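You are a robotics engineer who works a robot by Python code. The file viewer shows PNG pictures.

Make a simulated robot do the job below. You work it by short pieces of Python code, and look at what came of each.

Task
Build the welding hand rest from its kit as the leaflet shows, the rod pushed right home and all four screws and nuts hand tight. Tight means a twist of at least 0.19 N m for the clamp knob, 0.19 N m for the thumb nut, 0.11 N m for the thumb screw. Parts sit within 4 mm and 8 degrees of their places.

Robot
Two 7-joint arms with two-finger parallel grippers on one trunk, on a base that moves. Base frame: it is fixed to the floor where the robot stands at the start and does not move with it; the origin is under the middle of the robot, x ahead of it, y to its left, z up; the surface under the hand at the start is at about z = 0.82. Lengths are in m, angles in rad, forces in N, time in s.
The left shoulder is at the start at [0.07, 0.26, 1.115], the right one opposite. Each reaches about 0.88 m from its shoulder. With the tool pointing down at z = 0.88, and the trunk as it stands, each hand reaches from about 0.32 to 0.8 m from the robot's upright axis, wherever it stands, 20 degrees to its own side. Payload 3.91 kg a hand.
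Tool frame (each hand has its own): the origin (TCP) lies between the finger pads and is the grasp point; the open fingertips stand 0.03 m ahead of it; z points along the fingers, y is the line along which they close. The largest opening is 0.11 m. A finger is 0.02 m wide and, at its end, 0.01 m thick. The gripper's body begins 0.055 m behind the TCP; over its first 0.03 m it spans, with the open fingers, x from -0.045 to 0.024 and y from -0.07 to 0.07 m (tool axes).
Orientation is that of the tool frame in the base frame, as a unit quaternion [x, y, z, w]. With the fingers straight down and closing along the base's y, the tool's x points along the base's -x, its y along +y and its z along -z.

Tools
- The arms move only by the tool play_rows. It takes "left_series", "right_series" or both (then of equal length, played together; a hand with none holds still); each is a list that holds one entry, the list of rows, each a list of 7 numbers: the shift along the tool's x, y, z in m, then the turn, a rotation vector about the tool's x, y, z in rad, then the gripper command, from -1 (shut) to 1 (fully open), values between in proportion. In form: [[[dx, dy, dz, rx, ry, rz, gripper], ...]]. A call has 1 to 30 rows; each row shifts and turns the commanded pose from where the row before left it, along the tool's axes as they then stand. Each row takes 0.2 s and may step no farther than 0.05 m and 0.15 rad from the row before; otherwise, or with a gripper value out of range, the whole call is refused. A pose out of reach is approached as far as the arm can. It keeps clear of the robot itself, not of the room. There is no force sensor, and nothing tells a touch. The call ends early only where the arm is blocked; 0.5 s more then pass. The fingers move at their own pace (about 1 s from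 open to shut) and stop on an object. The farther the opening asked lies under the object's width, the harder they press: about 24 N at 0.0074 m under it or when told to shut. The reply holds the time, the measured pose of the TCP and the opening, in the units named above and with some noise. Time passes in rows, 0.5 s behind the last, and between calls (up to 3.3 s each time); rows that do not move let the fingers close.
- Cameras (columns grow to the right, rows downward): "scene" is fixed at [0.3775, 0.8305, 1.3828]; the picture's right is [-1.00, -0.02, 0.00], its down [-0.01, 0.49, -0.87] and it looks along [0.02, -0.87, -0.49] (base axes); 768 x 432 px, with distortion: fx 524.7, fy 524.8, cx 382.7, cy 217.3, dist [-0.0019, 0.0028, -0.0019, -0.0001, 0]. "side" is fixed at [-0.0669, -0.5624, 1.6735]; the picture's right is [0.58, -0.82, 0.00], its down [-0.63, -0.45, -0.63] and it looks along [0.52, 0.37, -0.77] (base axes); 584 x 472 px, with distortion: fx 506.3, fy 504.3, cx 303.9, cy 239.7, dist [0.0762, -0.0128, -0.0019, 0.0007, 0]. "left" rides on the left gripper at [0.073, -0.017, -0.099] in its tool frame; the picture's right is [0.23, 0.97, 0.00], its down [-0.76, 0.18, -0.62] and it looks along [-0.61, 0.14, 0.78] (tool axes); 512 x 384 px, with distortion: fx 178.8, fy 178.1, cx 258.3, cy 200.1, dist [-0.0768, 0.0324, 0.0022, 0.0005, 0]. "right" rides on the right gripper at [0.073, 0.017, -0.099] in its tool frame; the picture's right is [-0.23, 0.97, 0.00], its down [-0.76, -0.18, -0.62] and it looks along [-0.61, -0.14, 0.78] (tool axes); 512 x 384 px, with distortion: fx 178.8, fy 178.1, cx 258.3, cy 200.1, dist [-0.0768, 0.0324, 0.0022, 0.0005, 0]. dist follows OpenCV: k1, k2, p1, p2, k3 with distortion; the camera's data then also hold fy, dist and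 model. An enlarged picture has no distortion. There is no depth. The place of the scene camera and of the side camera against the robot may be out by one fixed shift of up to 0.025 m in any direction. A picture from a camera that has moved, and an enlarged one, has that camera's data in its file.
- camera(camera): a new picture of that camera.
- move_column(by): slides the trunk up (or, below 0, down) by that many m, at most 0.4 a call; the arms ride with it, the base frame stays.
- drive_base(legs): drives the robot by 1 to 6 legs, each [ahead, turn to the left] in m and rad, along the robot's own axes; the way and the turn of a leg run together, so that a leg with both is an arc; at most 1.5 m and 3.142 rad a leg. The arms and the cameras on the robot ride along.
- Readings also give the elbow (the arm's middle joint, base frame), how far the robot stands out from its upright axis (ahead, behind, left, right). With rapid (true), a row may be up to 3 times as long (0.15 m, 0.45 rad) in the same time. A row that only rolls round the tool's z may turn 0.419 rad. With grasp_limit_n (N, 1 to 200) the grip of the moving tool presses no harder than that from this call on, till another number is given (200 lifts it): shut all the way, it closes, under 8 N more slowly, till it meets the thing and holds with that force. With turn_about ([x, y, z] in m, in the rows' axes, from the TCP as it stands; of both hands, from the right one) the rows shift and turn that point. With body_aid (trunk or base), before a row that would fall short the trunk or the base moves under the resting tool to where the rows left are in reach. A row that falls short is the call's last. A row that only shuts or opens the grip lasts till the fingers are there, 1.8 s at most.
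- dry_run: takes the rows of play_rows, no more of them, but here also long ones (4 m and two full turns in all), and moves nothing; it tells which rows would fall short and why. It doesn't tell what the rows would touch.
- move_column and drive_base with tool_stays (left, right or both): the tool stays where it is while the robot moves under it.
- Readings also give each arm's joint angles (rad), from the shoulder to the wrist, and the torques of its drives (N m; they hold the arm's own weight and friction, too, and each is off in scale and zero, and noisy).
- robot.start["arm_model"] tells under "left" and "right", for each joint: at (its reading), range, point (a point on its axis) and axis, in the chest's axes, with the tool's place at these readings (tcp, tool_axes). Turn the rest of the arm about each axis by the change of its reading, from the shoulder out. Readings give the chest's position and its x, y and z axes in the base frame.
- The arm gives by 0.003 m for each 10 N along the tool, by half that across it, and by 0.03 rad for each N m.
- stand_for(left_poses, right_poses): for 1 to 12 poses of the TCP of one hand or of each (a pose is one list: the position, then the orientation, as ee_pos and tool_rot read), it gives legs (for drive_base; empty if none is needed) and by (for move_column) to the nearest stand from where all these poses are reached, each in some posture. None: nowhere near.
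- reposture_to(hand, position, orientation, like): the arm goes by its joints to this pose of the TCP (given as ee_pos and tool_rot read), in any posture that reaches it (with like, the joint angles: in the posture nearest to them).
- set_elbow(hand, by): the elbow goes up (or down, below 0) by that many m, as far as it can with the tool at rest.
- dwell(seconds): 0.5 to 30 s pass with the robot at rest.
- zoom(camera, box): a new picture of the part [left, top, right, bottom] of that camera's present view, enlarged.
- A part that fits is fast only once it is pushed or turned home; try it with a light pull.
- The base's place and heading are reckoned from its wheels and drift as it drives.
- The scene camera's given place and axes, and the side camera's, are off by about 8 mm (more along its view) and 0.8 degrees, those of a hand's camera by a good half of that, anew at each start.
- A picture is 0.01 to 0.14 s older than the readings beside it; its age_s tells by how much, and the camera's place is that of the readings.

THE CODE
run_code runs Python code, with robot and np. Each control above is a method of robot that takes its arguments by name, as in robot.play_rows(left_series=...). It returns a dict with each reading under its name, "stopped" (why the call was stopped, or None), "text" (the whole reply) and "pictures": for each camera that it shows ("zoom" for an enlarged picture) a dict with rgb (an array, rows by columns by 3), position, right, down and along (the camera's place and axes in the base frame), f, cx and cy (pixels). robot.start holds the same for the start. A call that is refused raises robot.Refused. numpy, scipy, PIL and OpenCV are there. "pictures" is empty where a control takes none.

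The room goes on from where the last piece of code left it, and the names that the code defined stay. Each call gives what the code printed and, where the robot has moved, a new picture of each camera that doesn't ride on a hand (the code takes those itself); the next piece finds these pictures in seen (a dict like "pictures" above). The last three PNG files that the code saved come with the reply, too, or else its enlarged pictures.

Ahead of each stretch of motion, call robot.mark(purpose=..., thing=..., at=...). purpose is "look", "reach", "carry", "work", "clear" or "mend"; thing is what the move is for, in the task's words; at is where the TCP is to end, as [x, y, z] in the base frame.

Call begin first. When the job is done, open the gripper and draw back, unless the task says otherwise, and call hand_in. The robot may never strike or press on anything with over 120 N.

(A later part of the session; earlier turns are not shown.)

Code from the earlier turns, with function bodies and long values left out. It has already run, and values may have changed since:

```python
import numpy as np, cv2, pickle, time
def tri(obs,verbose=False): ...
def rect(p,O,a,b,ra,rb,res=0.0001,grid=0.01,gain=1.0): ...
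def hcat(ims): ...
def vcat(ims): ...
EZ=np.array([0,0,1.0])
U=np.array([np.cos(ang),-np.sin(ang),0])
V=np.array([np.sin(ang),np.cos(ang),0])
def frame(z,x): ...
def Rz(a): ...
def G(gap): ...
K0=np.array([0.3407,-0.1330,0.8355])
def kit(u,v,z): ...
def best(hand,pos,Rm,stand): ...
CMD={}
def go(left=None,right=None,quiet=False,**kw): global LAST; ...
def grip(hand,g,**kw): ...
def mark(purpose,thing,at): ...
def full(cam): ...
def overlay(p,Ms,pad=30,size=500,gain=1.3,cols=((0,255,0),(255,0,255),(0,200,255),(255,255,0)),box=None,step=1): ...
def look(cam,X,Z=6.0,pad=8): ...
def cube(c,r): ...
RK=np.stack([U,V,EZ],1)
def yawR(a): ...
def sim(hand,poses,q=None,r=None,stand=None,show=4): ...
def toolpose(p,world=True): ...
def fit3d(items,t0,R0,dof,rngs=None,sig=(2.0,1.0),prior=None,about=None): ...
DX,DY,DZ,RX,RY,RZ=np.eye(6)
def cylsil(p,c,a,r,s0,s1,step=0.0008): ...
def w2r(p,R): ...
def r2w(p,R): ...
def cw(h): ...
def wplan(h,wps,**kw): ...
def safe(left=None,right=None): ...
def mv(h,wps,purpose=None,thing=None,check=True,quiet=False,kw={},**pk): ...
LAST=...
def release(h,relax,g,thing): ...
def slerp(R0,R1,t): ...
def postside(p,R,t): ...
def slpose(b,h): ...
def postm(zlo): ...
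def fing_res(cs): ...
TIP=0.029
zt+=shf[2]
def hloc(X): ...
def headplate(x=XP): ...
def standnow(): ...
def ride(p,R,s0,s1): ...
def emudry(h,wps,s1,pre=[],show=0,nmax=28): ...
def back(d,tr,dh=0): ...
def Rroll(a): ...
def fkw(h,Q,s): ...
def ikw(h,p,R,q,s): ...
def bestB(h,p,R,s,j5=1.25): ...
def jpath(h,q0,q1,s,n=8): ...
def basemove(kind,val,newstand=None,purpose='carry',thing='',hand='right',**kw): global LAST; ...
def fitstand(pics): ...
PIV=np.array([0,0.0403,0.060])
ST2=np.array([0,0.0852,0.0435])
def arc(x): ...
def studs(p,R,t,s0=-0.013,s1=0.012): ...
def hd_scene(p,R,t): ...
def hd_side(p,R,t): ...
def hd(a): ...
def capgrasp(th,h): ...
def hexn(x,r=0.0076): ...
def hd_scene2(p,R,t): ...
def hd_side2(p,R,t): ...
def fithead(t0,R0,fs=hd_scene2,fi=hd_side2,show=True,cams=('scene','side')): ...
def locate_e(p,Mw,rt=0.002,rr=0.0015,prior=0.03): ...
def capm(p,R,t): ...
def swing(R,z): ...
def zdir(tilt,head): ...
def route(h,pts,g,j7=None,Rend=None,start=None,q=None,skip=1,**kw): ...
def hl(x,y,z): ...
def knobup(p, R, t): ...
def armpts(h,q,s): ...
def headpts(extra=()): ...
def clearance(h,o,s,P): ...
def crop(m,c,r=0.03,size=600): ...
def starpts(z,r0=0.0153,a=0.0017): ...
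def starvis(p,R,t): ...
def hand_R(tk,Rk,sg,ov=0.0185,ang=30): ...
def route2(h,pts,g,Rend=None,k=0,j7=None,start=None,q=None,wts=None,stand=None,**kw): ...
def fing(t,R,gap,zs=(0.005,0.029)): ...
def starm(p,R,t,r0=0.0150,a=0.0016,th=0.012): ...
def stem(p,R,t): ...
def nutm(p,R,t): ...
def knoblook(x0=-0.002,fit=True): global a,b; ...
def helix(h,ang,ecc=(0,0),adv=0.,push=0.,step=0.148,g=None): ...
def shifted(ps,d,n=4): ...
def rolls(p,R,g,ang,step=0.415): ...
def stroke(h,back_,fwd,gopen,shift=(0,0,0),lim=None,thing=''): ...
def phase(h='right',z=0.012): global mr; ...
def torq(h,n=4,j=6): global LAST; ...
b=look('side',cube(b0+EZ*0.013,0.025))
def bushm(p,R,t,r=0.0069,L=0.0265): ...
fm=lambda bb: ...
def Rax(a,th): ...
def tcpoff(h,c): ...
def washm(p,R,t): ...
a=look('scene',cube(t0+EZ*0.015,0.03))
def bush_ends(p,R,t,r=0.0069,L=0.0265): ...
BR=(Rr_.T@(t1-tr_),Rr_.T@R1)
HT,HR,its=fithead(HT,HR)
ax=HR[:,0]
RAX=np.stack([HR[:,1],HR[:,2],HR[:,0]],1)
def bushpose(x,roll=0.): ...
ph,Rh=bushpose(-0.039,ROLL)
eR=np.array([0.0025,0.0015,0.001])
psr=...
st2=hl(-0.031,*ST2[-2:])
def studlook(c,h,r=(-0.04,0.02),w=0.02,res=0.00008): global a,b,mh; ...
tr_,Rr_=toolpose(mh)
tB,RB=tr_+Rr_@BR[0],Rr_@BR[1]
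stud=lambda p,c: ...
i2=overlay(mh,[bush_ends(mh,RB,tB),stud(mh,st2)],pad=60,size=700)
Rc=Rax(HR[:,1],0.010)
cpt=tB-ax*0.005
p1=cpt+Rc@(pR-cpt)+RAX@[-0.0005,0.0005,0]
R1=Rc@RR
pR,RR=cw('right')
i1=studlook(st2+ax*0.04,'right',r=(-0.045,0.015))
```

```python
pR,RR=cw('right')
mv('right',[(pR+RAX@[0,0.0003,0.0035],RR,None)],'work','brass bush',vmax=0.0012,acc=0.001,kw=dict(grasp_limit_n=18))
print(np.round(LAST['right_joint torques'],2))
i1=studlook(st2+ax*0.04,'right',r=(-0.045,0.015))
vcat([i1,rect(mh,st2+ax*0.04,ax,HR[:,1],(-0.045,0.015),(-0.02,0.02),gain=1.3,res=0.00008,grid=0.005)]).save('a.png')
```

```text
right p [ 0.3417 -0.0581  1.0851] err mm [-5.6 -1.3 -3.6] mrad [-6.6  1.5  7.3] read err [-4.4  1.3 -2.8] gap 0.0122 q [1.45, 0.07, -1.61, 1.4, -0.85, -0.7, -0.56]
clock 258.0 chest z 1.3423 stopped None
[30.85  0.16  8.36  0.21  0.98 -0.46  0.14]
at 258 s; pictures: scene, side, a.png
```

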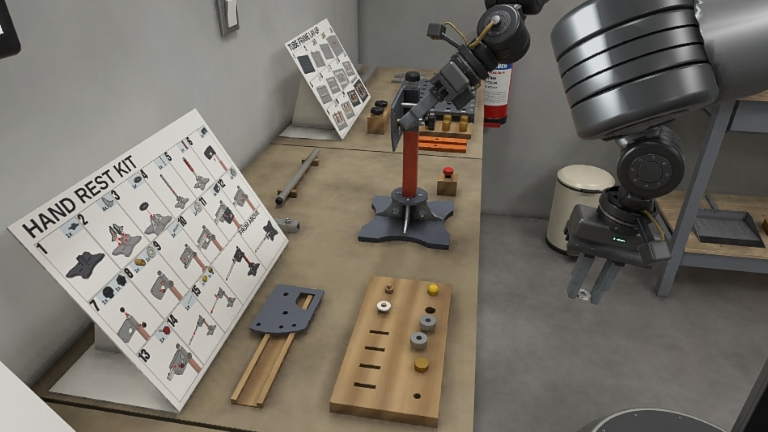

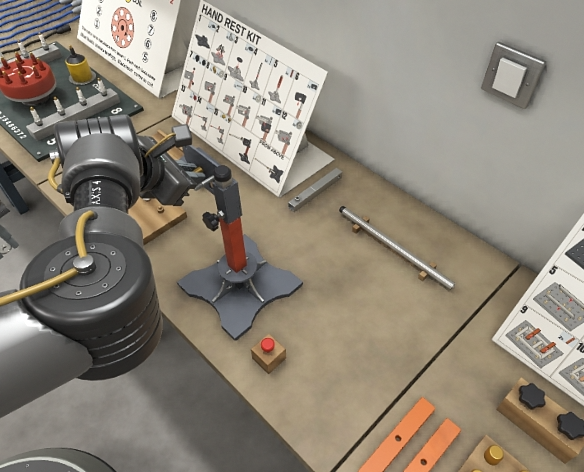

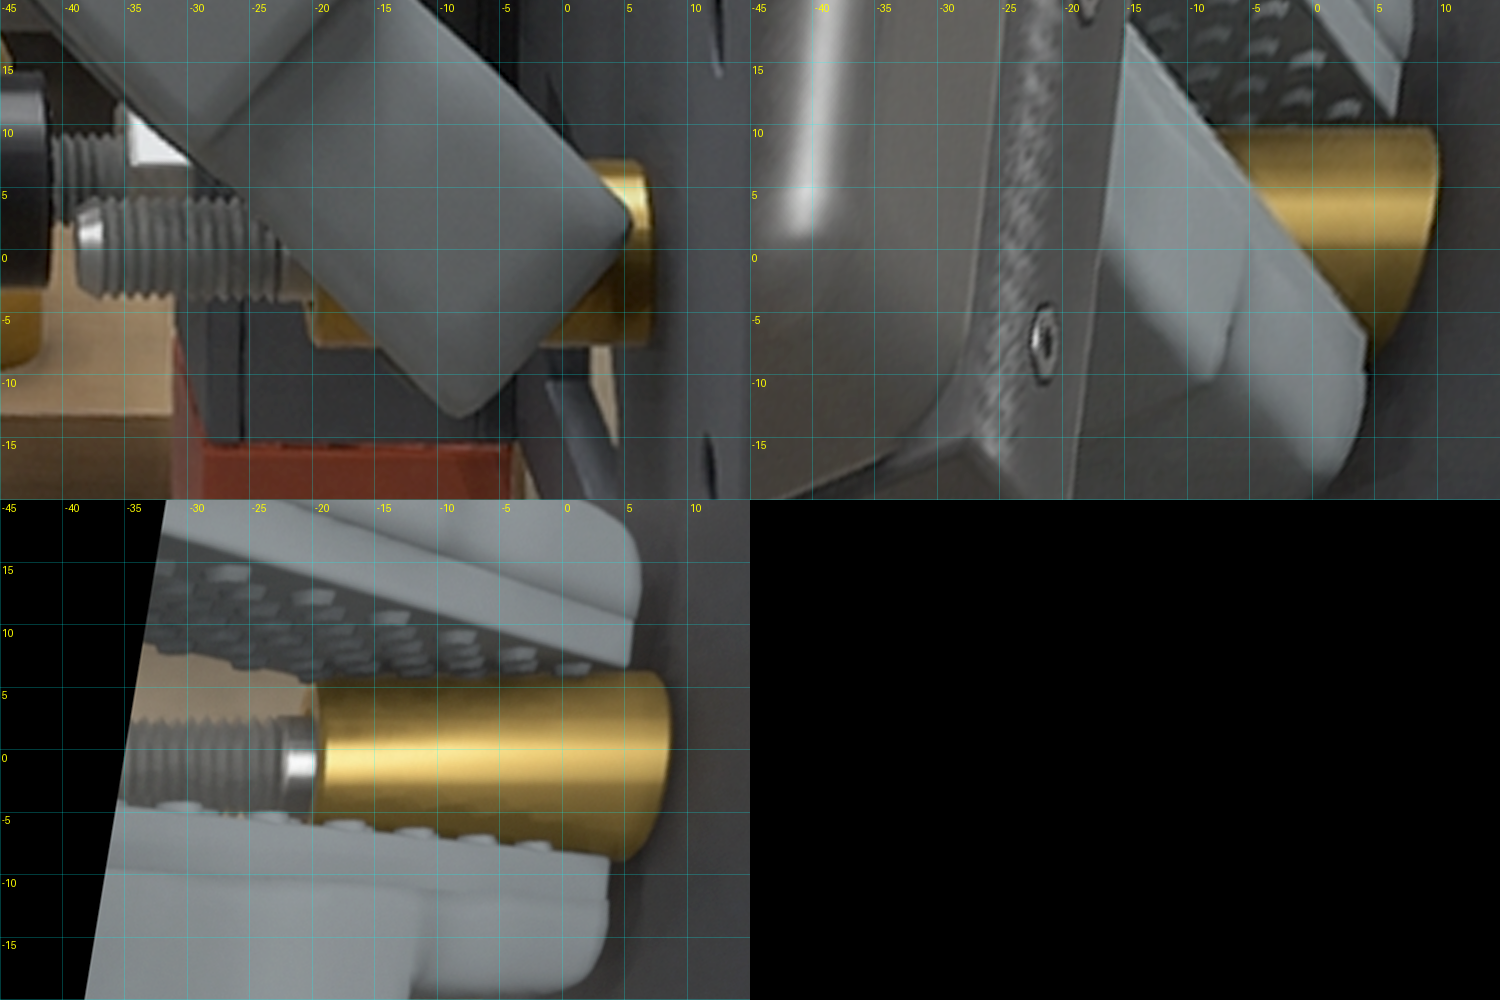

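```python
mark('clear','brass bush',CMD['right'][0])
grip('right',G(0.021),quiet=True)
HT,HR,its=fithead(HT,HR); ax=HR[:,0]; RAX=np.stack([HR[:,1],HR[:,2],HR[:,0]],1)
pR,RR=cw('right'); pL,RL=cw('left')
parkR=np.array([0.31,-0.36,0.96])
psr=route2('right',[(pR-RR[:,2]*0.03-ax*0.015,RR[:,2],0.015),(pR-ax*0.11+EZ*0.02-V*0.02,RR[:,2],0.04),(np.array([0.225,-0.24,1.05]),zdir(42,-10),0.06),(parkR,zdir(35,-15),0)],G(0.021),vmax=0.04)
psr=[(p,R,G(0.021+0.017*np.clip((i-6)/6,0,1))) for i,(p,R,g) in enumerate(psr)]
o=sim('right',psr,show=6); print(len(psr),clearance('right',o,standnow(),headpts()))
pv=hl(-0.031,*PIV[1:]); hvw=pv-ax*(0.007+0.0258)
for xd in(-1,1):
    Rh=frame(ax,HR[:,1]*xd)
    for k in(0,):
        psl=route2('left',[(np.array([0.18,0.13,1.01]),zdir(50,-35),0.06),(hvw-ax*0.04+V*0.02,zdir(86,-14),0.025),(hvw,ax,0)],-1,Rend=Rh,k=k,wts=[1,1,0.05])
        pin=wplan('left',[(hvw+ax*0.048,Rh,None)],start=psl[-1])
        o=sim('left',psl+pin,show=6); print(xd,k,len(psl),clearance('left',o,standnow(),headpts()).min())
        try: safe(left=psl+pin,right=psr); print('ok')
        except Exception as e: print(e)
```

```text
head [  0.22   1.08 195.89] [-6.5  2.8 -0.3] 0.88
[[ 1.44  0.31 -1.58  1.88 -1.22 -0.86 -0.18  0.   -0.01 -0.38  1.3 ]
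 [ 1.34  0.5  -1.65  1.38 -0.81 -0.58 -0.84  0.   -0.06 -0.43  1.26]
 [ 1.32  0.44 -1.68  1.14 -0.74 -0.44 -0.97  0.   -0.04 -0.41  1.25]]
15 [ 28.  53.  90. 121. 121. 113. 107. 103. 101.  99. 101. 111. 121. 129. 132.]
[[ 1.44  0.66 -2.05  2.41 -1.15 -0.93  2.34  0.    0.21  0.42  1.29]
 [ 1.11  0.85 -1.7   2.38 -0.63 -1.22  2.24  0.    0.16  0.49  1.22]
 [-0.1  -0.3  -0.31  2.24  0.51 -0.98  0.08  0.   -0.2   0.21  0.98]
 [ 0.01 -0.4  -0.48  1.91  0.62 -0.39  0.79  0.   -0.18  0.16  1.  ]
 [ 0.29 -0.39 -0.52  1.5   0.77 -0.15  1.19  0.   -0.09  0.13  1.02]
 [ 0.34 -0.39 -0.48  1.44  0.75 -0.15  1.22  0.   -0.07  0.12  1.03]]
-1 0 28 30.0
left hand would fall short: row 12 (row 12: the arm would meet the robot's body; short by 0.018 m and 0.122 rad; another posture of the arm reaches the last pose; with body_aid the robot looks for a place from which the rows are in reach)
[[ 1.3   0.67 -1.87  2.4  -1.18 -1.26  1.57  0.    0.2   0.42  1.25]
 [ 1.39  0.14 -2.06  1.87 -0.34 -1.87  0.86  0.    0.2   0.22  1.26]
 [ 1.43  0.02 -2.12  1.5  -0.34 -1.7   0.91  0.    0.19  0.18  1.27]
 [ 1.43  0.02 -2.12  1.48 -0.34 -1.68  0.91  0.    0.19  0.18  1.27]]
1 0 15 30.0
ok
at 259 s; pictures: scene, side, 1601_zoom.png, 1602_zoom.png, 1603_zoom.png
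```

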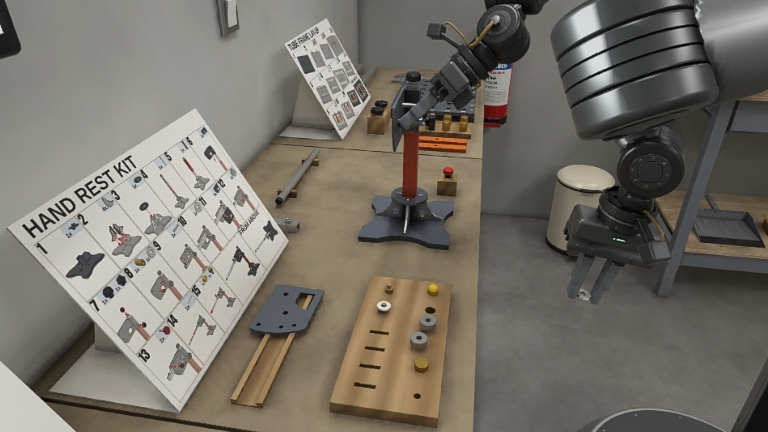

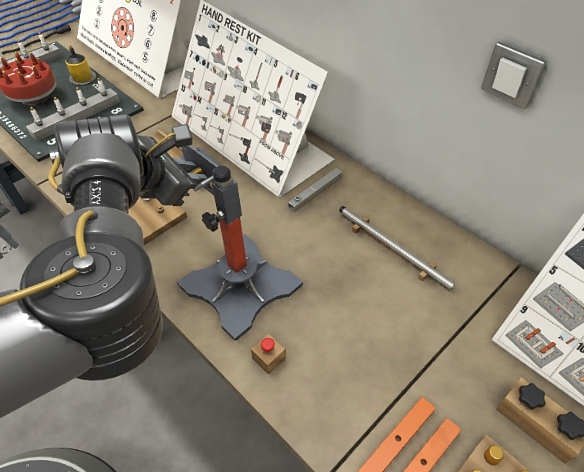

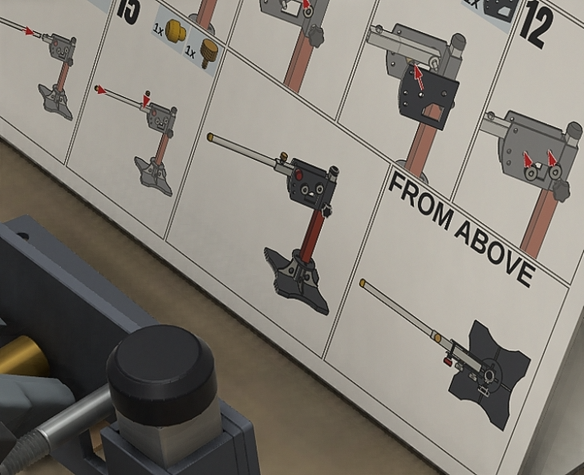

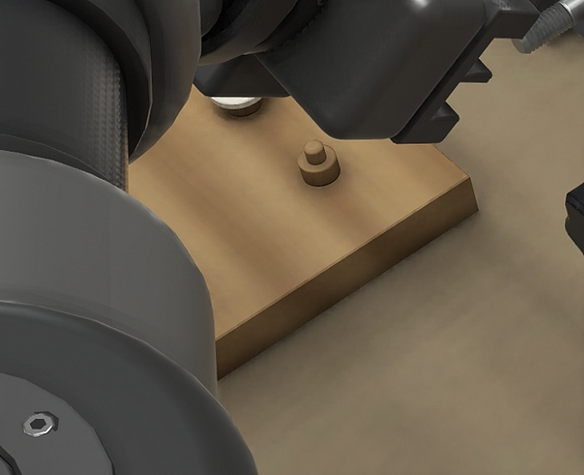

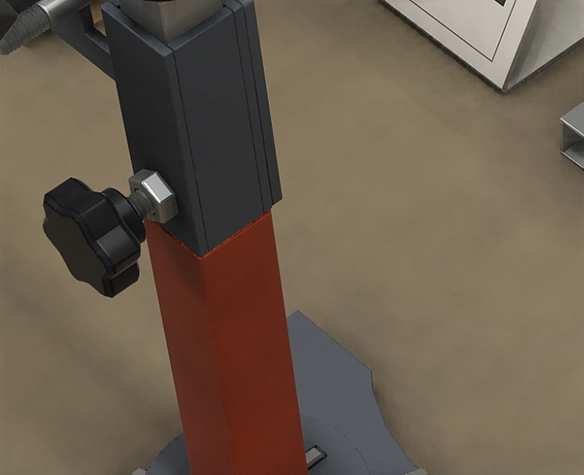

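```python
psl2=[tuple(CMD['left'])]*6+psl
safe(left=psl2,right=psr); mark('carry','washer',hvw); go(left=psl2,right=psr)
HT,HR,its=fithead(HT,HR); ax=HR[:,0]; RAX=np.stack([HR[:,1],HR[:,2],HR[:,0]],1); pv=hl(-0.031,*PIV[1:])
i1=studlook(pv,'left',r=(-0.03,0.02),w=0.025)
tl,Rl_=toolpose(mh)
t2,R2,v,s=fit3d([(mh,washm)],tl+Rl_@[0,0,0.0228],Rl_,[DX,DY,RY],[0.003,0.002,0.2]); print('washer top in left',np.round(Rl_.T@(t2-tl),4),v,s,np.round(RAX.T@(t2-pv),4))
i2=overlay(mh,[washm(mh,R2,t2),stud(mh,pv)],pad=60,size=700)
vcat([i1,i2]).save('a.png')
```

```text
left p [ 0.2838 -0.0861  1.0909] err mm [-3.5  2.   3.5] mrad [ 5.7 -0.3 -0.3] read err [-1.6  2.6  2.9] gap 0.0214 q [1.41, 0.04, -2.1, 1.65, -0.27, -1.85, 0.82]
right p [ 0.3083 -0.3631  0.9587] err mm [-3.4  0.6 -1.3] mrad [-0.3 -4.  10.8] read err [-3.2  0.7 -1.2] gap 0.0383 q [1.32, 0.45, -1.68, 1.16, -0.73, -0.45, -0.97]
clock 263.7 chest z 1.3423 stopped None
head [  0.43   1.25 195.84] [-4.7  0.6  0.6] 0.94
washer top in left [-0.0003  0.0001  0.0228] [-0.0003  0.0001  0.0379] 0.8102232895069426 [ 0.001   0.0037 -0.0138]
at 264 s; pictures: scene, side, a.png
```

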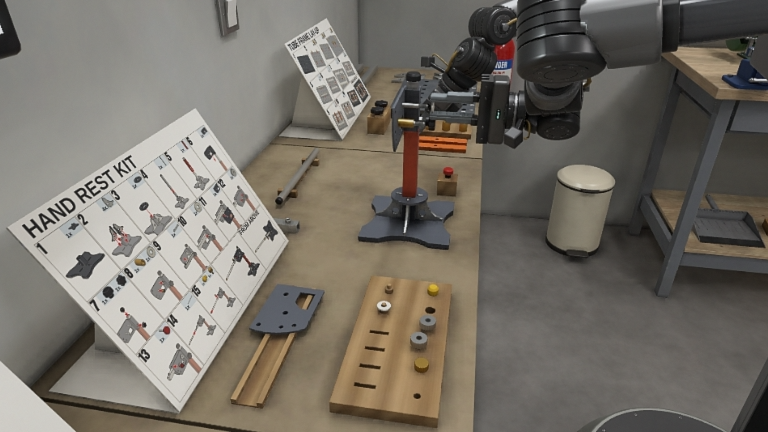

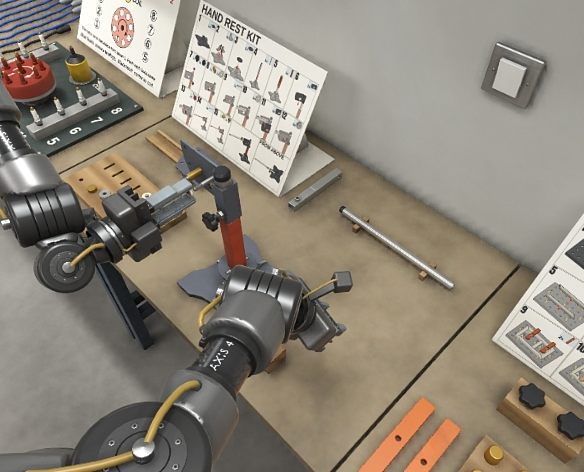

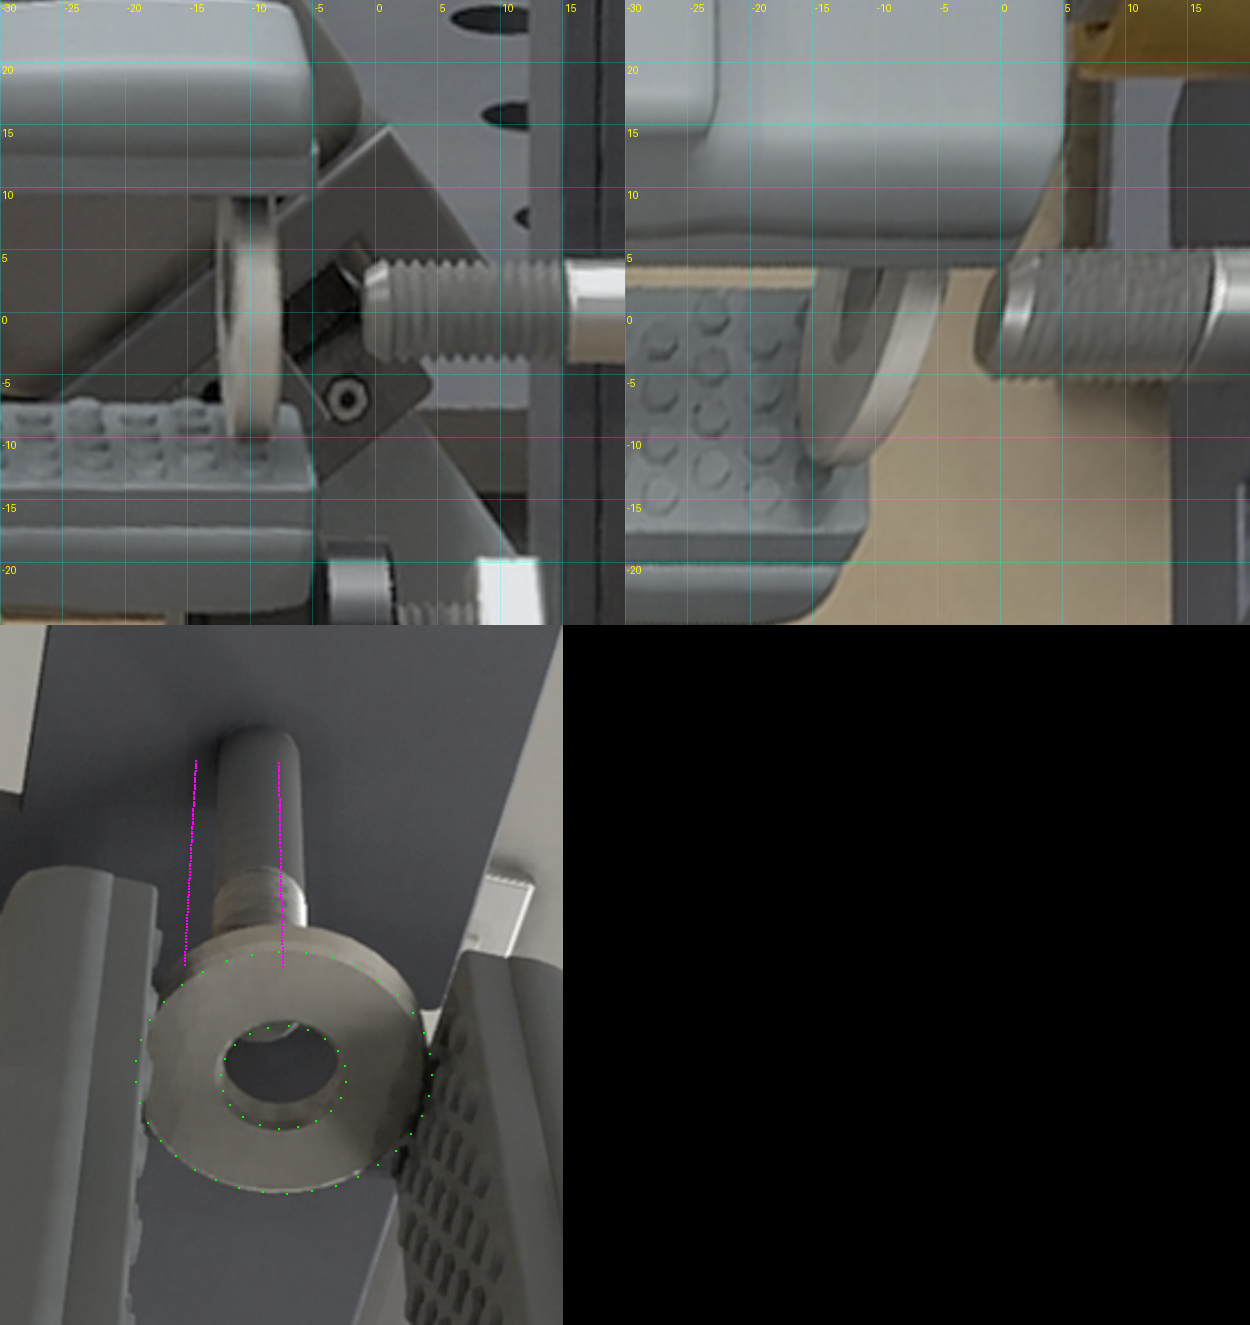

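```python
pL,RL=cw('left')
p1=pL+RAX@[-0.0011,-0.0014,0]
mv('left',[(p1+ax*0.003,RL,None,0.002),(p1+ax*0.0145,RL,None)],'carry','washer',vmax=0.004,acc=0.003)
i1=studlook(pv,'left',r=(-0.02,0.03),w=0.025)
tl,Rl_=toolpose(mh)
i2=overlay(mh,[washm(mh,Rl_,tl+Rl_@[0,0,0.0228])],pad=60,size=600)
vcat([i1,i2]).save('a.png')
```

```text
left p [ 0.2983 -0.0883  1.0875] err mm [-3.1  3.3  1.5] mrad [ 4.4 -1.6 -2.1] read err [-1.3  2.1  0.7] gap 0.0214 q [1.42, 0.03, -2.12, 1.6, -0.27, -1.8, 0.83]
clock 265.2 chest z 1.3423 stopped None
at 265 s; pictures: scene, side, a.png
```

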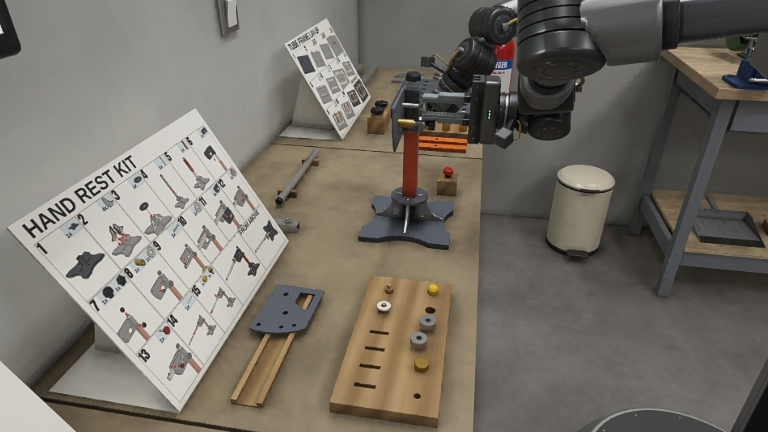

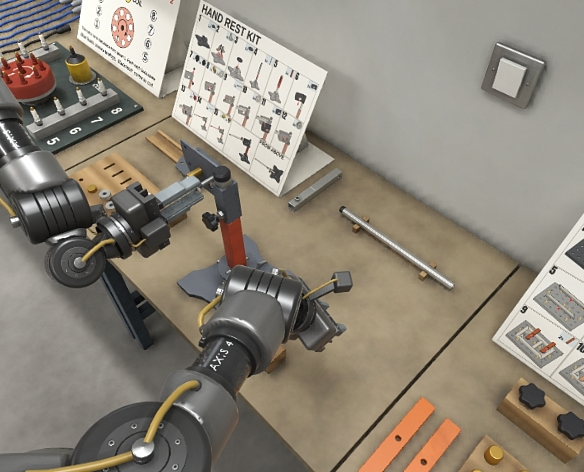

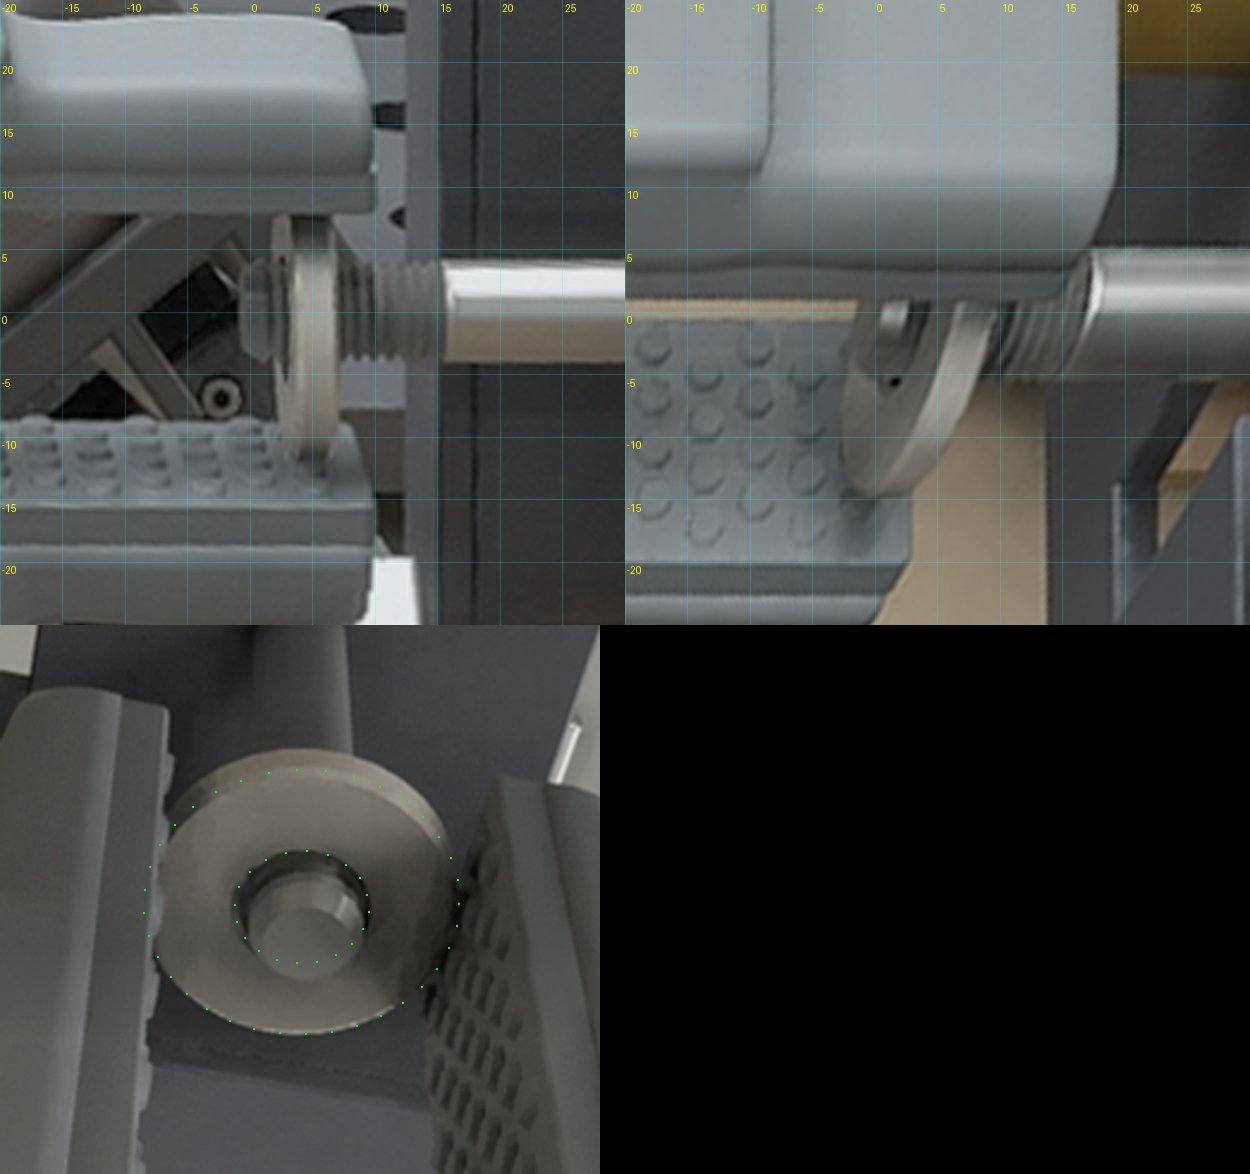

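```python
pL,RL=cw('left')
mv('left',[(pL+RAX@[-0.0001,0.0005,0.035],RL,None)],'carry','washer',vmax=0.007,acc=0.004)
i1=studlook(pv+ax*0.04,'left',r=(-0.03,0.02),w=0.025)
tl,Rl_=toolpose(mh)
i2=overlay(mh,[washm(mh,Rl_,tl+Rl_@[0,0,0.0228])],pad=60,size=600)
vcat([i1,i2]).save('a.png')
```

```text
left p [ 0.3349 -0.0948  1.0872] err mm [-0.9  2.8  0.7] mrad [ 4.8 -0.3 -1. ] read err [-2.2  1.5  1.9] gap 0.0214 q [1.44, 0.02, -2.14, 1.49, -0.26, -1.68, 0.85]
clock 267.3 chest z 1.3423 stopped None
at 267 s; pictures: scene, side, a.png
```

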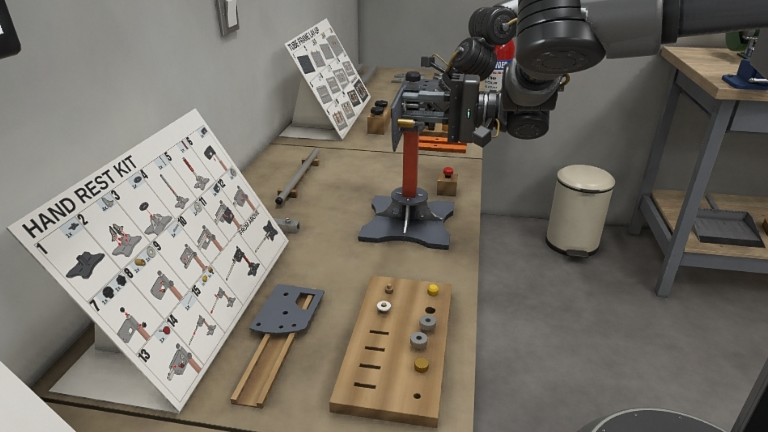

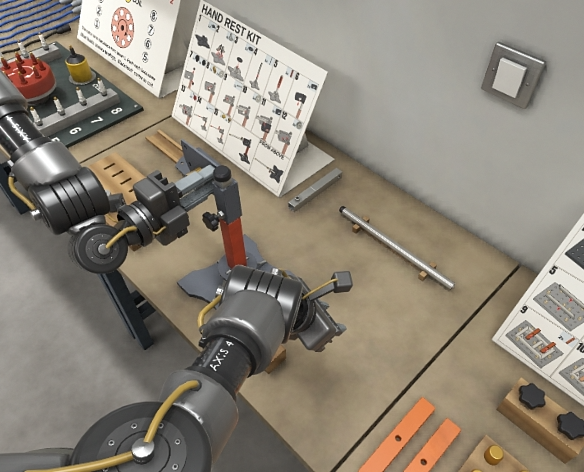

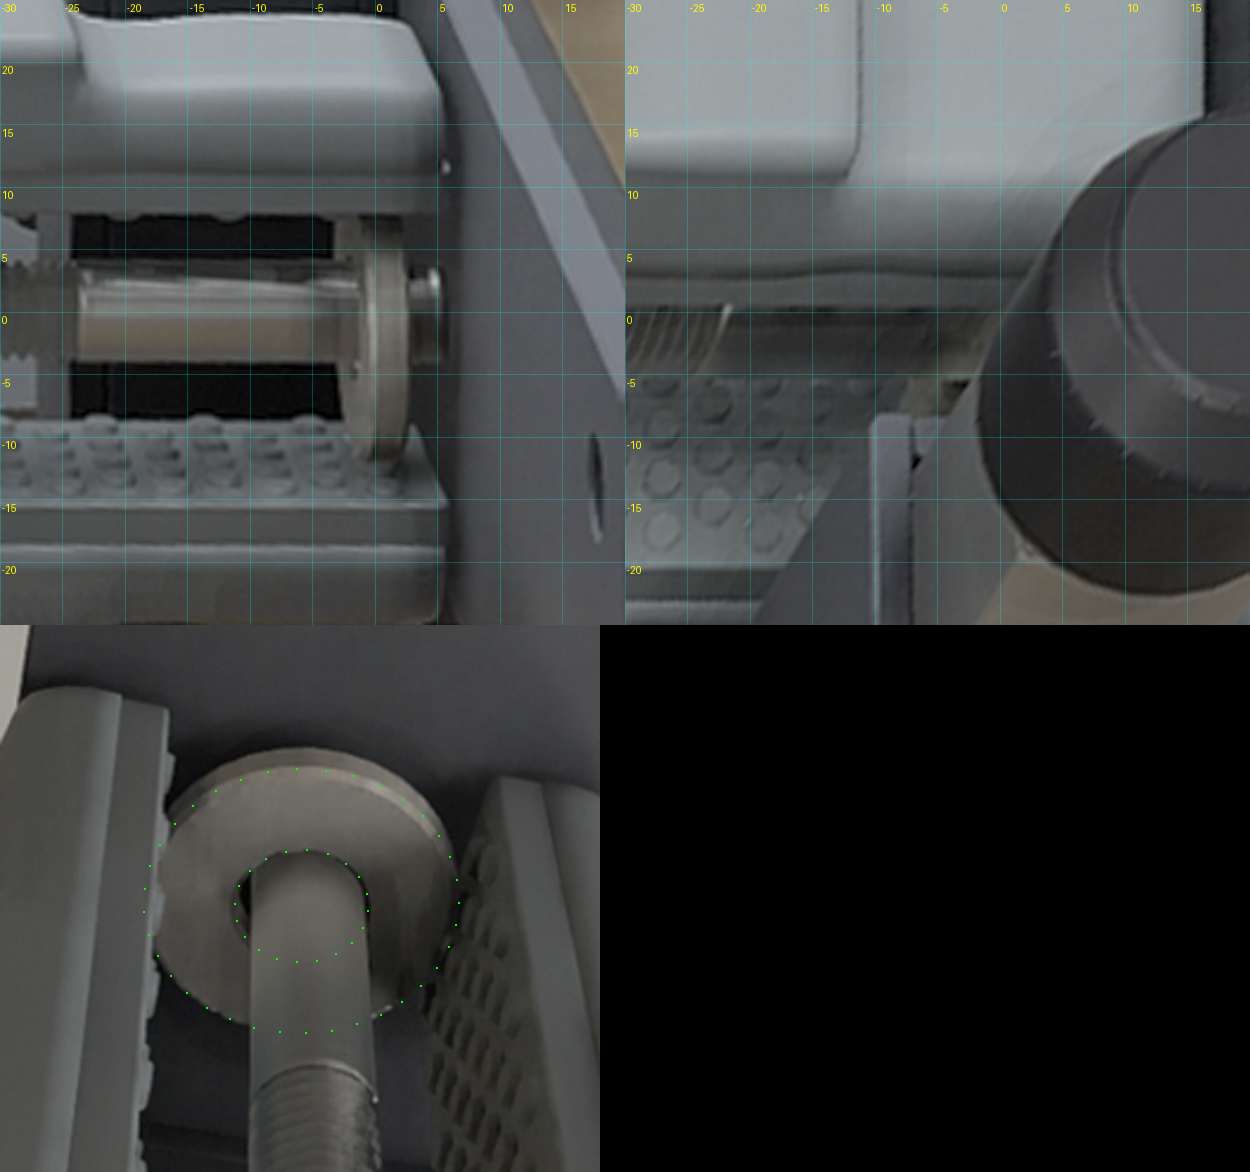

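```python
mark('clear','washer',CMD['left'][0]); grip('left',G(0.031),quiet=True)
a0=np.array([0.65,-0.11,zt+0.01])
bA=look('side',[a0+U*s+V*w for s in(-0.09,0.09) for w in(-0.02,0.02)]); aA=look('scene',[a0+U*s+V*w+EZ*z for s in(-0.09,0.0) for w in(-0.02,0.02) for z in(-0.015,0.02)])
i1=rect(bA,kit(0.31,0.08,0)*[1,1,0]+EZ*(zt+0.02),U,V,(-0.1,0.1),(-0.04,0.03),res=0.00014,gain=1.2)
i2=rect(aA,kit(0.31,0.08,0)*[1,1,0]+EZ*(zt+0.02),U,V,(-0.1,0.1),(-0.04,0.03),res=0.00014,gain=1.2)
vcat([i1,i2]).save('a.png')
```

```text
at 268 s; pictures: scene, side, a.png
```

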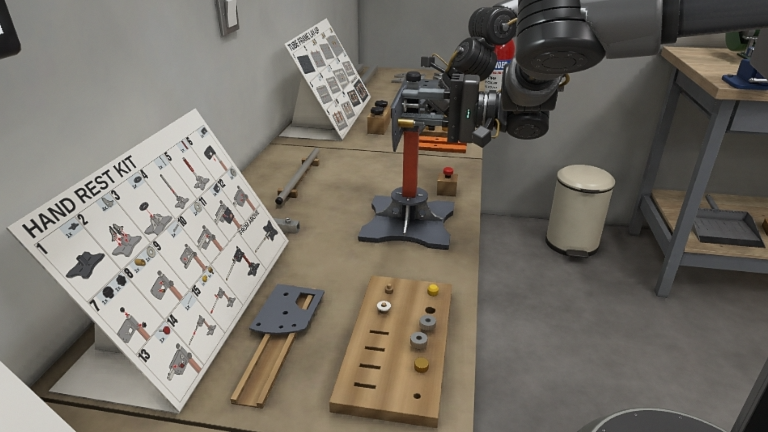

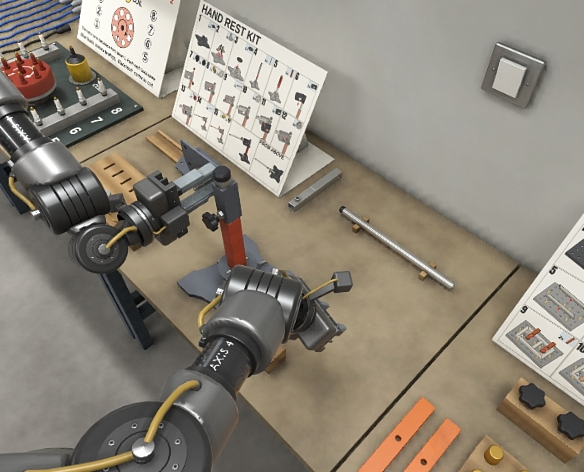

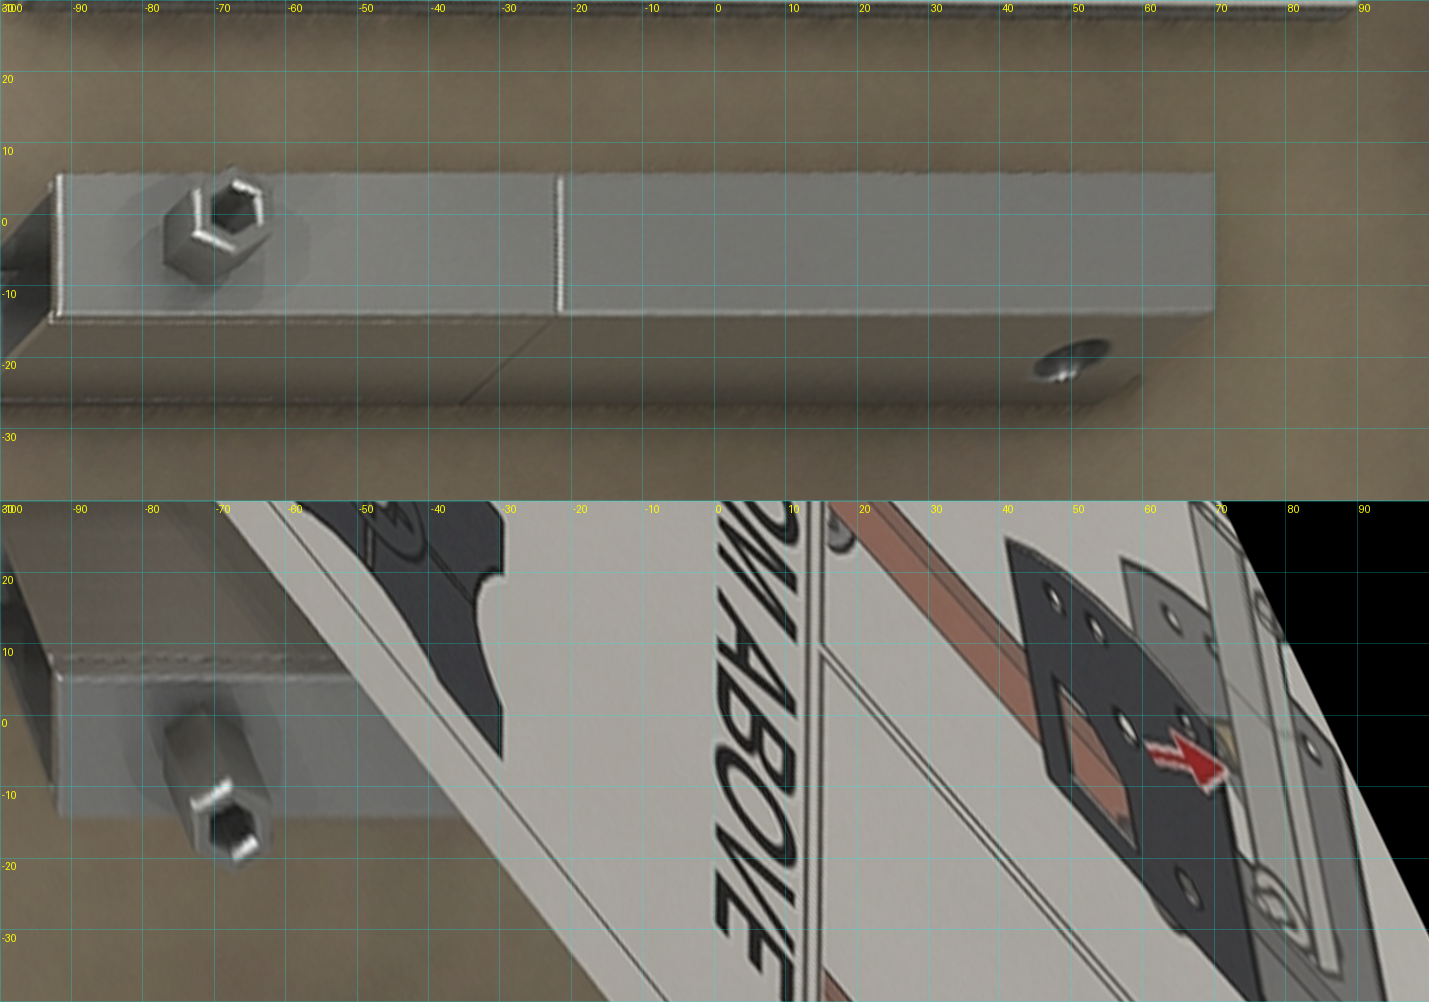

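```python
fs,fi=full('scene'),full('side')
def fullproj_tri(u1,u2):
    return tri([(fs,u1),(fi,u2)])
try:
    LBR=fullproj_tri((288,241),(278.5,195)); LTR=fullproj_tri((197,109),(327,69.5)); print('leaflet right edge',np.round(RK.T@(LBR-K0),3),np.round(RK.T@(LTR-K0),3))
except Exception as e: print(e)
AP=kit(0.3676,0.0758,0)*[1,1,0]+EZ*(zt+0.01)       # pivot centre as it lies
AR=np.stack([V,-U,EZ],1)                              # arm frame: x along the hole, y toward the nut end, z up
print(np.linalg.det(AR))
def armgrip(tilt,dist=0.116,cam=1):
    """tool pose in the arm frame"""
    th=np.radians(tilt); z=np.array([0,-np.sin(th),-np.cos(th)]); x=np.array([0,-np.cos(th),np.sin(th)])*cam
    R=frame(z,x); tipc=np.array([0,dist,-0.01+0.002+0.0095*np.sin(th)]); tipc=tipc+np.array([0,-1,0])*(-tipc[2])*np.tan(th)
    return tipc-z*TIP,R
s0=standnow()
PVf=hl(0.0007,0.0403,0.0603)
for tilt in(20,28):
    gp,gR=armgrip(tilt)
    for d in(0.16,0.2,0.24,0.28):
        st=back(-d,s0[3]); b1=best('left',*w2r(AP+AR@gp,AR@gR),st); b2=best('left',*w2r(PVf+HR@gp,HR@gR),st)
        print(tilt,d,'pick',fm(b1),None if b1 is None or b1[1] is None else clearance('left',[b1[1]],st,headpts()),'put',fm(b2))
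    print('put at B',fm(best('left',*w2r(PVf+HR@gp,HR@gR),s0)))
```

```text
leaflet right edge [ 0.224  0.125 -0.004] [0.371 0.124 0.256]
1.0000000000000002
20 0.16 pick None None put (0.45, [1.79, 0.62, -1.85, 1.96, -1.01, 0.13, -1.61])
Traceback (most recent call last):
  File "code152", line 21, in <module>
    print(tilt,d,'pick',fm(b1),None if b1 is None or b1[1] is None else clearance('left',[b1[1]],st,headpts()),'put',fm(b2))
                                                                        ~~~~~~~~~^^^^^^^^^^^^^^^^^^^^^^^^^^^^^
  File "code93", line 19, in clearance
    for q in o[:,:7]:
             ~^^^^^^
TypeError: list indices must be integers or slices, not tuple
at 268 s; pictures: none, as the robot has not moved
```

```python
LEAF=np.array([kit(0.224+t*0.147,v,-0.004+t*0.26) for t in np.linspace(0,1,16) for v in np.arange(0.124,0.52,0.02)])
HP=headpts()
cl=lambda h,q,st,P: float(np.min(clearance(h,np.array([q]),st,P)))
for tilt in(15,22,30):
    gp,gR=armgrip(tilt)
    for d in(0.2,0.24,0.28):
        st=back(-d,s0[3]); b1=best('left',*w2r(AP+AR@gp,AR@gR),st); b2=best('left',*w2r(PVf+HR@gp,HR@gR),st)
        print(tilt,d,'pick',fm(b1),None if b1 is None or b1[1] is None else (cl('left',b1[1],st,HP),cl('left',b1[1],st,LEAF)),'put',fm(b2))
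    print('put at B',fm(best('left',*w2r(PVf+HR@gp,HR@gR),s0)))
```

```text
15 0.2 pick None None put (0.41, [1.84, 0.58, -1.89, 2.1, -1.05, 0.08, -1.45])
15 0.24 pick (0.38, [0.95, -0.03, -0.76, 0.55, -0.79, -0.98, -1.66]) (18.0, 11.0) put (0.26, [1.74, 0.62, -1.72, 2.26, -1.19, 0.02, -1.33])
15 0.28 pick (0.46, [0.85, 0.05, -0.75, 0.84, -0.99, -1.1, -1.42]) (44.0, 11.0) put (0.12, [2.19, 0.4, -2.42, 2.4, -0.53, -0.07, -1.23])
put at B (0.47, [1.81, 0.26, -2.08, 1.13, -0.99, 0.52, -1.99])
22 0.2 pick (0.32, [0.92, -0.08, -0.67, 0.49, -0.41, -0.97, -2.03]) (-7.0, 18.0) put (0.39, [1.74, 0.69, -1.76, 2.13, -1.04, 0.05, -1.53])
22 0.24 pick (0.46, [0.99, 0.06, -1.12, 0.73, -0.86, -0.84, -1.29]) (29.0, 18.0) put (0.23, [1.6, 0.72, -1.55, 2.28, -1.2, -0.02, -1.42])
22 0.28 pick (0.51, [1.19, 0.11, -1.75, 1.0, -0.96, -0.52, -0.61]) (61.0, 18.0) put (0.09, [2.17, 0.51, -2.45, 2.42, -0.45, -0.11, -1.34])
put at B (0.51, [1.76, 0.36, -1.98, 1.18, -0.96, 0.49, -2.02])
30 0.2 pick (0.43, [0.95, 0.03, -1.07, 0.67, -0.54, -0.86, -1.57]) (3.0, 33.0) put (0.37, [1.52, 0.8, -1.51, 2.14, -1.09, 0.02, -1.64])
30 0.24 pick (0.53, [0.96, 0.13, -1.27, 0.93, -0.73, -0.89, -1.19]) (30.0, 33.0) put (0.22, [1.49, 0.83, -1.46, 2.29, -1.12, -0.03, -1.53])
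30 0.28 pick (0.6, [0.92, 0.2, -1.28, 1.14, -0.83, -0.99, -1.04]) (52.0, 33.0) put (0.08, [2.09, 0.68, -2.4, 2.43, -0.43, -0.14, -1.48])
put at B (0.6, [1.72, 0.45, -1.92, 1.23, -0.86, 0.5, -2.02])
at 268 s; pictures: none, as the robot has not moved
```

```python
D=0.28; sF=back(-D,s0[3]); fw=np.array([np.cos(s0[2]),np.sin(s0[2]),0])
gp,gR=armgrip(28); pA,RA=AP+AR@gp,AR@gR; print(np.round(RK.T@(pA-K0),4),gp)
AIN=(gR.T@(-gp),gR.T)     # arm frame in the tool
def kz(u,v,z): return kit(u,v,0)*[1,1,0]+EZ*z
def hpose(tilt,head):
    return yawR(np.radians(head)-np.arctan2(U[1],U[0]))@AR@armgrip(tilt)[1] if False else Rz(np.radians(head)-np.arctan2(U[1],U[0]))@AR@armgrip(tilt)[1]
POST=np.array([kz(0,0,z) for z in np.arange(0.85,1.03,0.015)])
def heldcl(ps,P,loc,r):
    m=[]
    for p,R,g in ps:
        pw_,Rw_=r2w(p,R); X=pw_+loc@Rw_.T; m.append(np.linalg.norm(X[:,None]-P[None],axis=2).min()-r)
    return np.round(np.array(m)*1000)
ARMLOC=np.array([AIN[0]+AIN[1]@[0,y,0] for y in np.linspace(-0.012,0.15,12)])
pL,RL=cw('left')
rideA=(kz(0.15,0.24,0.95),hpose(15,-30))
ps1=route2('left',[(pL-ax*0.06,RL[:,2],0.015),(pL-ax*0.085+V*0.09-EZ*0.03,zdir(60,-25),0.06),(rideA[0]-fw*D,rideA[1][:,2],0)],G(0.038),Rend=rideA[1],wts=[0.001,1,1],k=0)
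o1=sim('left',ps1,show=6); print(len(ps1),clearance('left',o1,s0,HP))
try: safe(left=ps1); print('ok')
except Exception as e: print(e)
print('ride',[(cl('left',o1[-1][:7],back(-x,s0[3]),HP),cl('left',o1[-1][:7],back(-x,s0[3]),LEAF)) for x in(0.1,0.15,0.2,0.28)])
st=w2r(*rideA)+(G(0.038),)
ps2=wplan('left',[(kz(0.195,0.10,0.905),hpose(20,-15),None,0.04),(pA-RA[:,2]*0.03,RA,None,0.012),(pA,RA,None)],start=st,vmax=0.035)
o2=sim('left',ps2,q=o1[-1][:7],stand=sF,show=3); print(clearance('left',o2,sF,HP),clearance('left',o2,sF,LEAF))
rideB=(kz(0.14,0.23,0.96),hpose(28,-90))
ps3=wplan('left',[(pA+EZ*0.035-U*0.012,RA,None,0.015),(kz(0.19,0.10,0.925),hpose(24,-40),None,0.04),(rideB[0],rideB[1],None)],start=ps2[-1],vmax=0.035)
o3=sim('left',ps3,q=o2[-1][:7],stand=sF,show=3); print(clearance('left',o3,sF,HP),clearance('left',o3,sF,LEAF),heldcl(ps3,np.vstack([HP,POST]),ARMLOC,0.014),heldcl(ps3,LEAF,ARMLOC,0.014))
print('ride',[(cl('left',o3[-1][:7],back(-x,s0[3]),HP),heldcl([(ps3[-1][0]-fw*(D-x),ps3[-1][1],0)],np.vstack([HP,POST]),ARMLOC,0.014)[0]) for x in(0.05,0.1,0.15,0.2,0.28)])
```

```text
[0.2399 0.0758 0.0201] [0.     0.1277 0.0221]
[[ 1.43  0.22 -2.05  1.89 -0.42 -1.66  0.53  0.    0.21  0.25  1.28]
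 [ 0.83  0.5  -0.97  2.05 -1.22 -1.26 -0.31  0.    0.15  0.38  1.12]
 [ 0.99  0.67 -1.13  1.87 -1.46 -0.67 -0.68  0.    0.17  0.43  1.18]
 [ 1.05  0.68 -1.24  1.81 -1.46 -0.58 -0.78  0.    0.18  0.43  1.2 ]]
21 [ 40.  68.  91.  95.  97.  99. 101. 105. 106. 106. 106. 108. 112. 119. 127. 137. 146. 146. 146. 147. 147.]
ok
ride [(90.0, 264.0), (58.0, 222.0), (49.0, 179.0), (88.0, 110.0)]
[[ 1.06  0.49 -1.28  1.63 -1.43 -0.7  -0.67  0.    0.45  0.27  1.18]
 [ 1.04  0.24 -1.35  1.29 -1.19 -0.87 -0.68  0.    0.44  0.18  1.16]
 [ 1.02  0.18 -1.44  1.09 -0.91 -0.85 -0.85  0.    0.43  0.16  1.15]]
[85. 79. 65. 61. 66. 67. 56. 55. 55.] [107.  98.  87.  76.  65.  55.  45.  33.  29.]
[[ 1.05  0.28 -1.38  1.34 -1.11 -0.86 -0.81  0.    0.44  0.19  1.16]
 [ 1.1   0.43 -1.4   1.57 -1.11 -0.67 -1.09  0.    0.45  0.25  1.18]
 [ 1.1   0.66 -1.4   1.74 -1.01 -0.45 -1.52  0.    0.45  0.33  1.2 ]
 [ 1.12  0.84 -1.41  1.79 -0.98 -0.18 -1.93  0.    0.43  0.39  1.23]
 [ 1.12  0.87 -1.41  1.79 -0.99 -0.12 -2.04  0.    0.43  0.4   1.23]]
[ 56.  60.  69.  65.  63.  61.  64.  72.  65.  69.  81.  96. 106. 110.] [ 35.  52.  60.  69.  76.  80.  83.  85.  88.  91.  94.  97.  99. 100.] [198. 189. 183. 178. 175. 176. 173. 168. 165. 165. 165. 159. 153. 150.] [35. 34. 33. 33. 37. 39. 40. 41. 46. 56. 70. 84. 93. 97.]
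ride [(113.0, np.float64(106.0)), (84.0, np.float64(80.0)), (74.0, np.float64(76.0)), (87.0, np.float64(95.0)), (110.0, np.float64(150.0))]
at 268 s; pictures: scene, side
```

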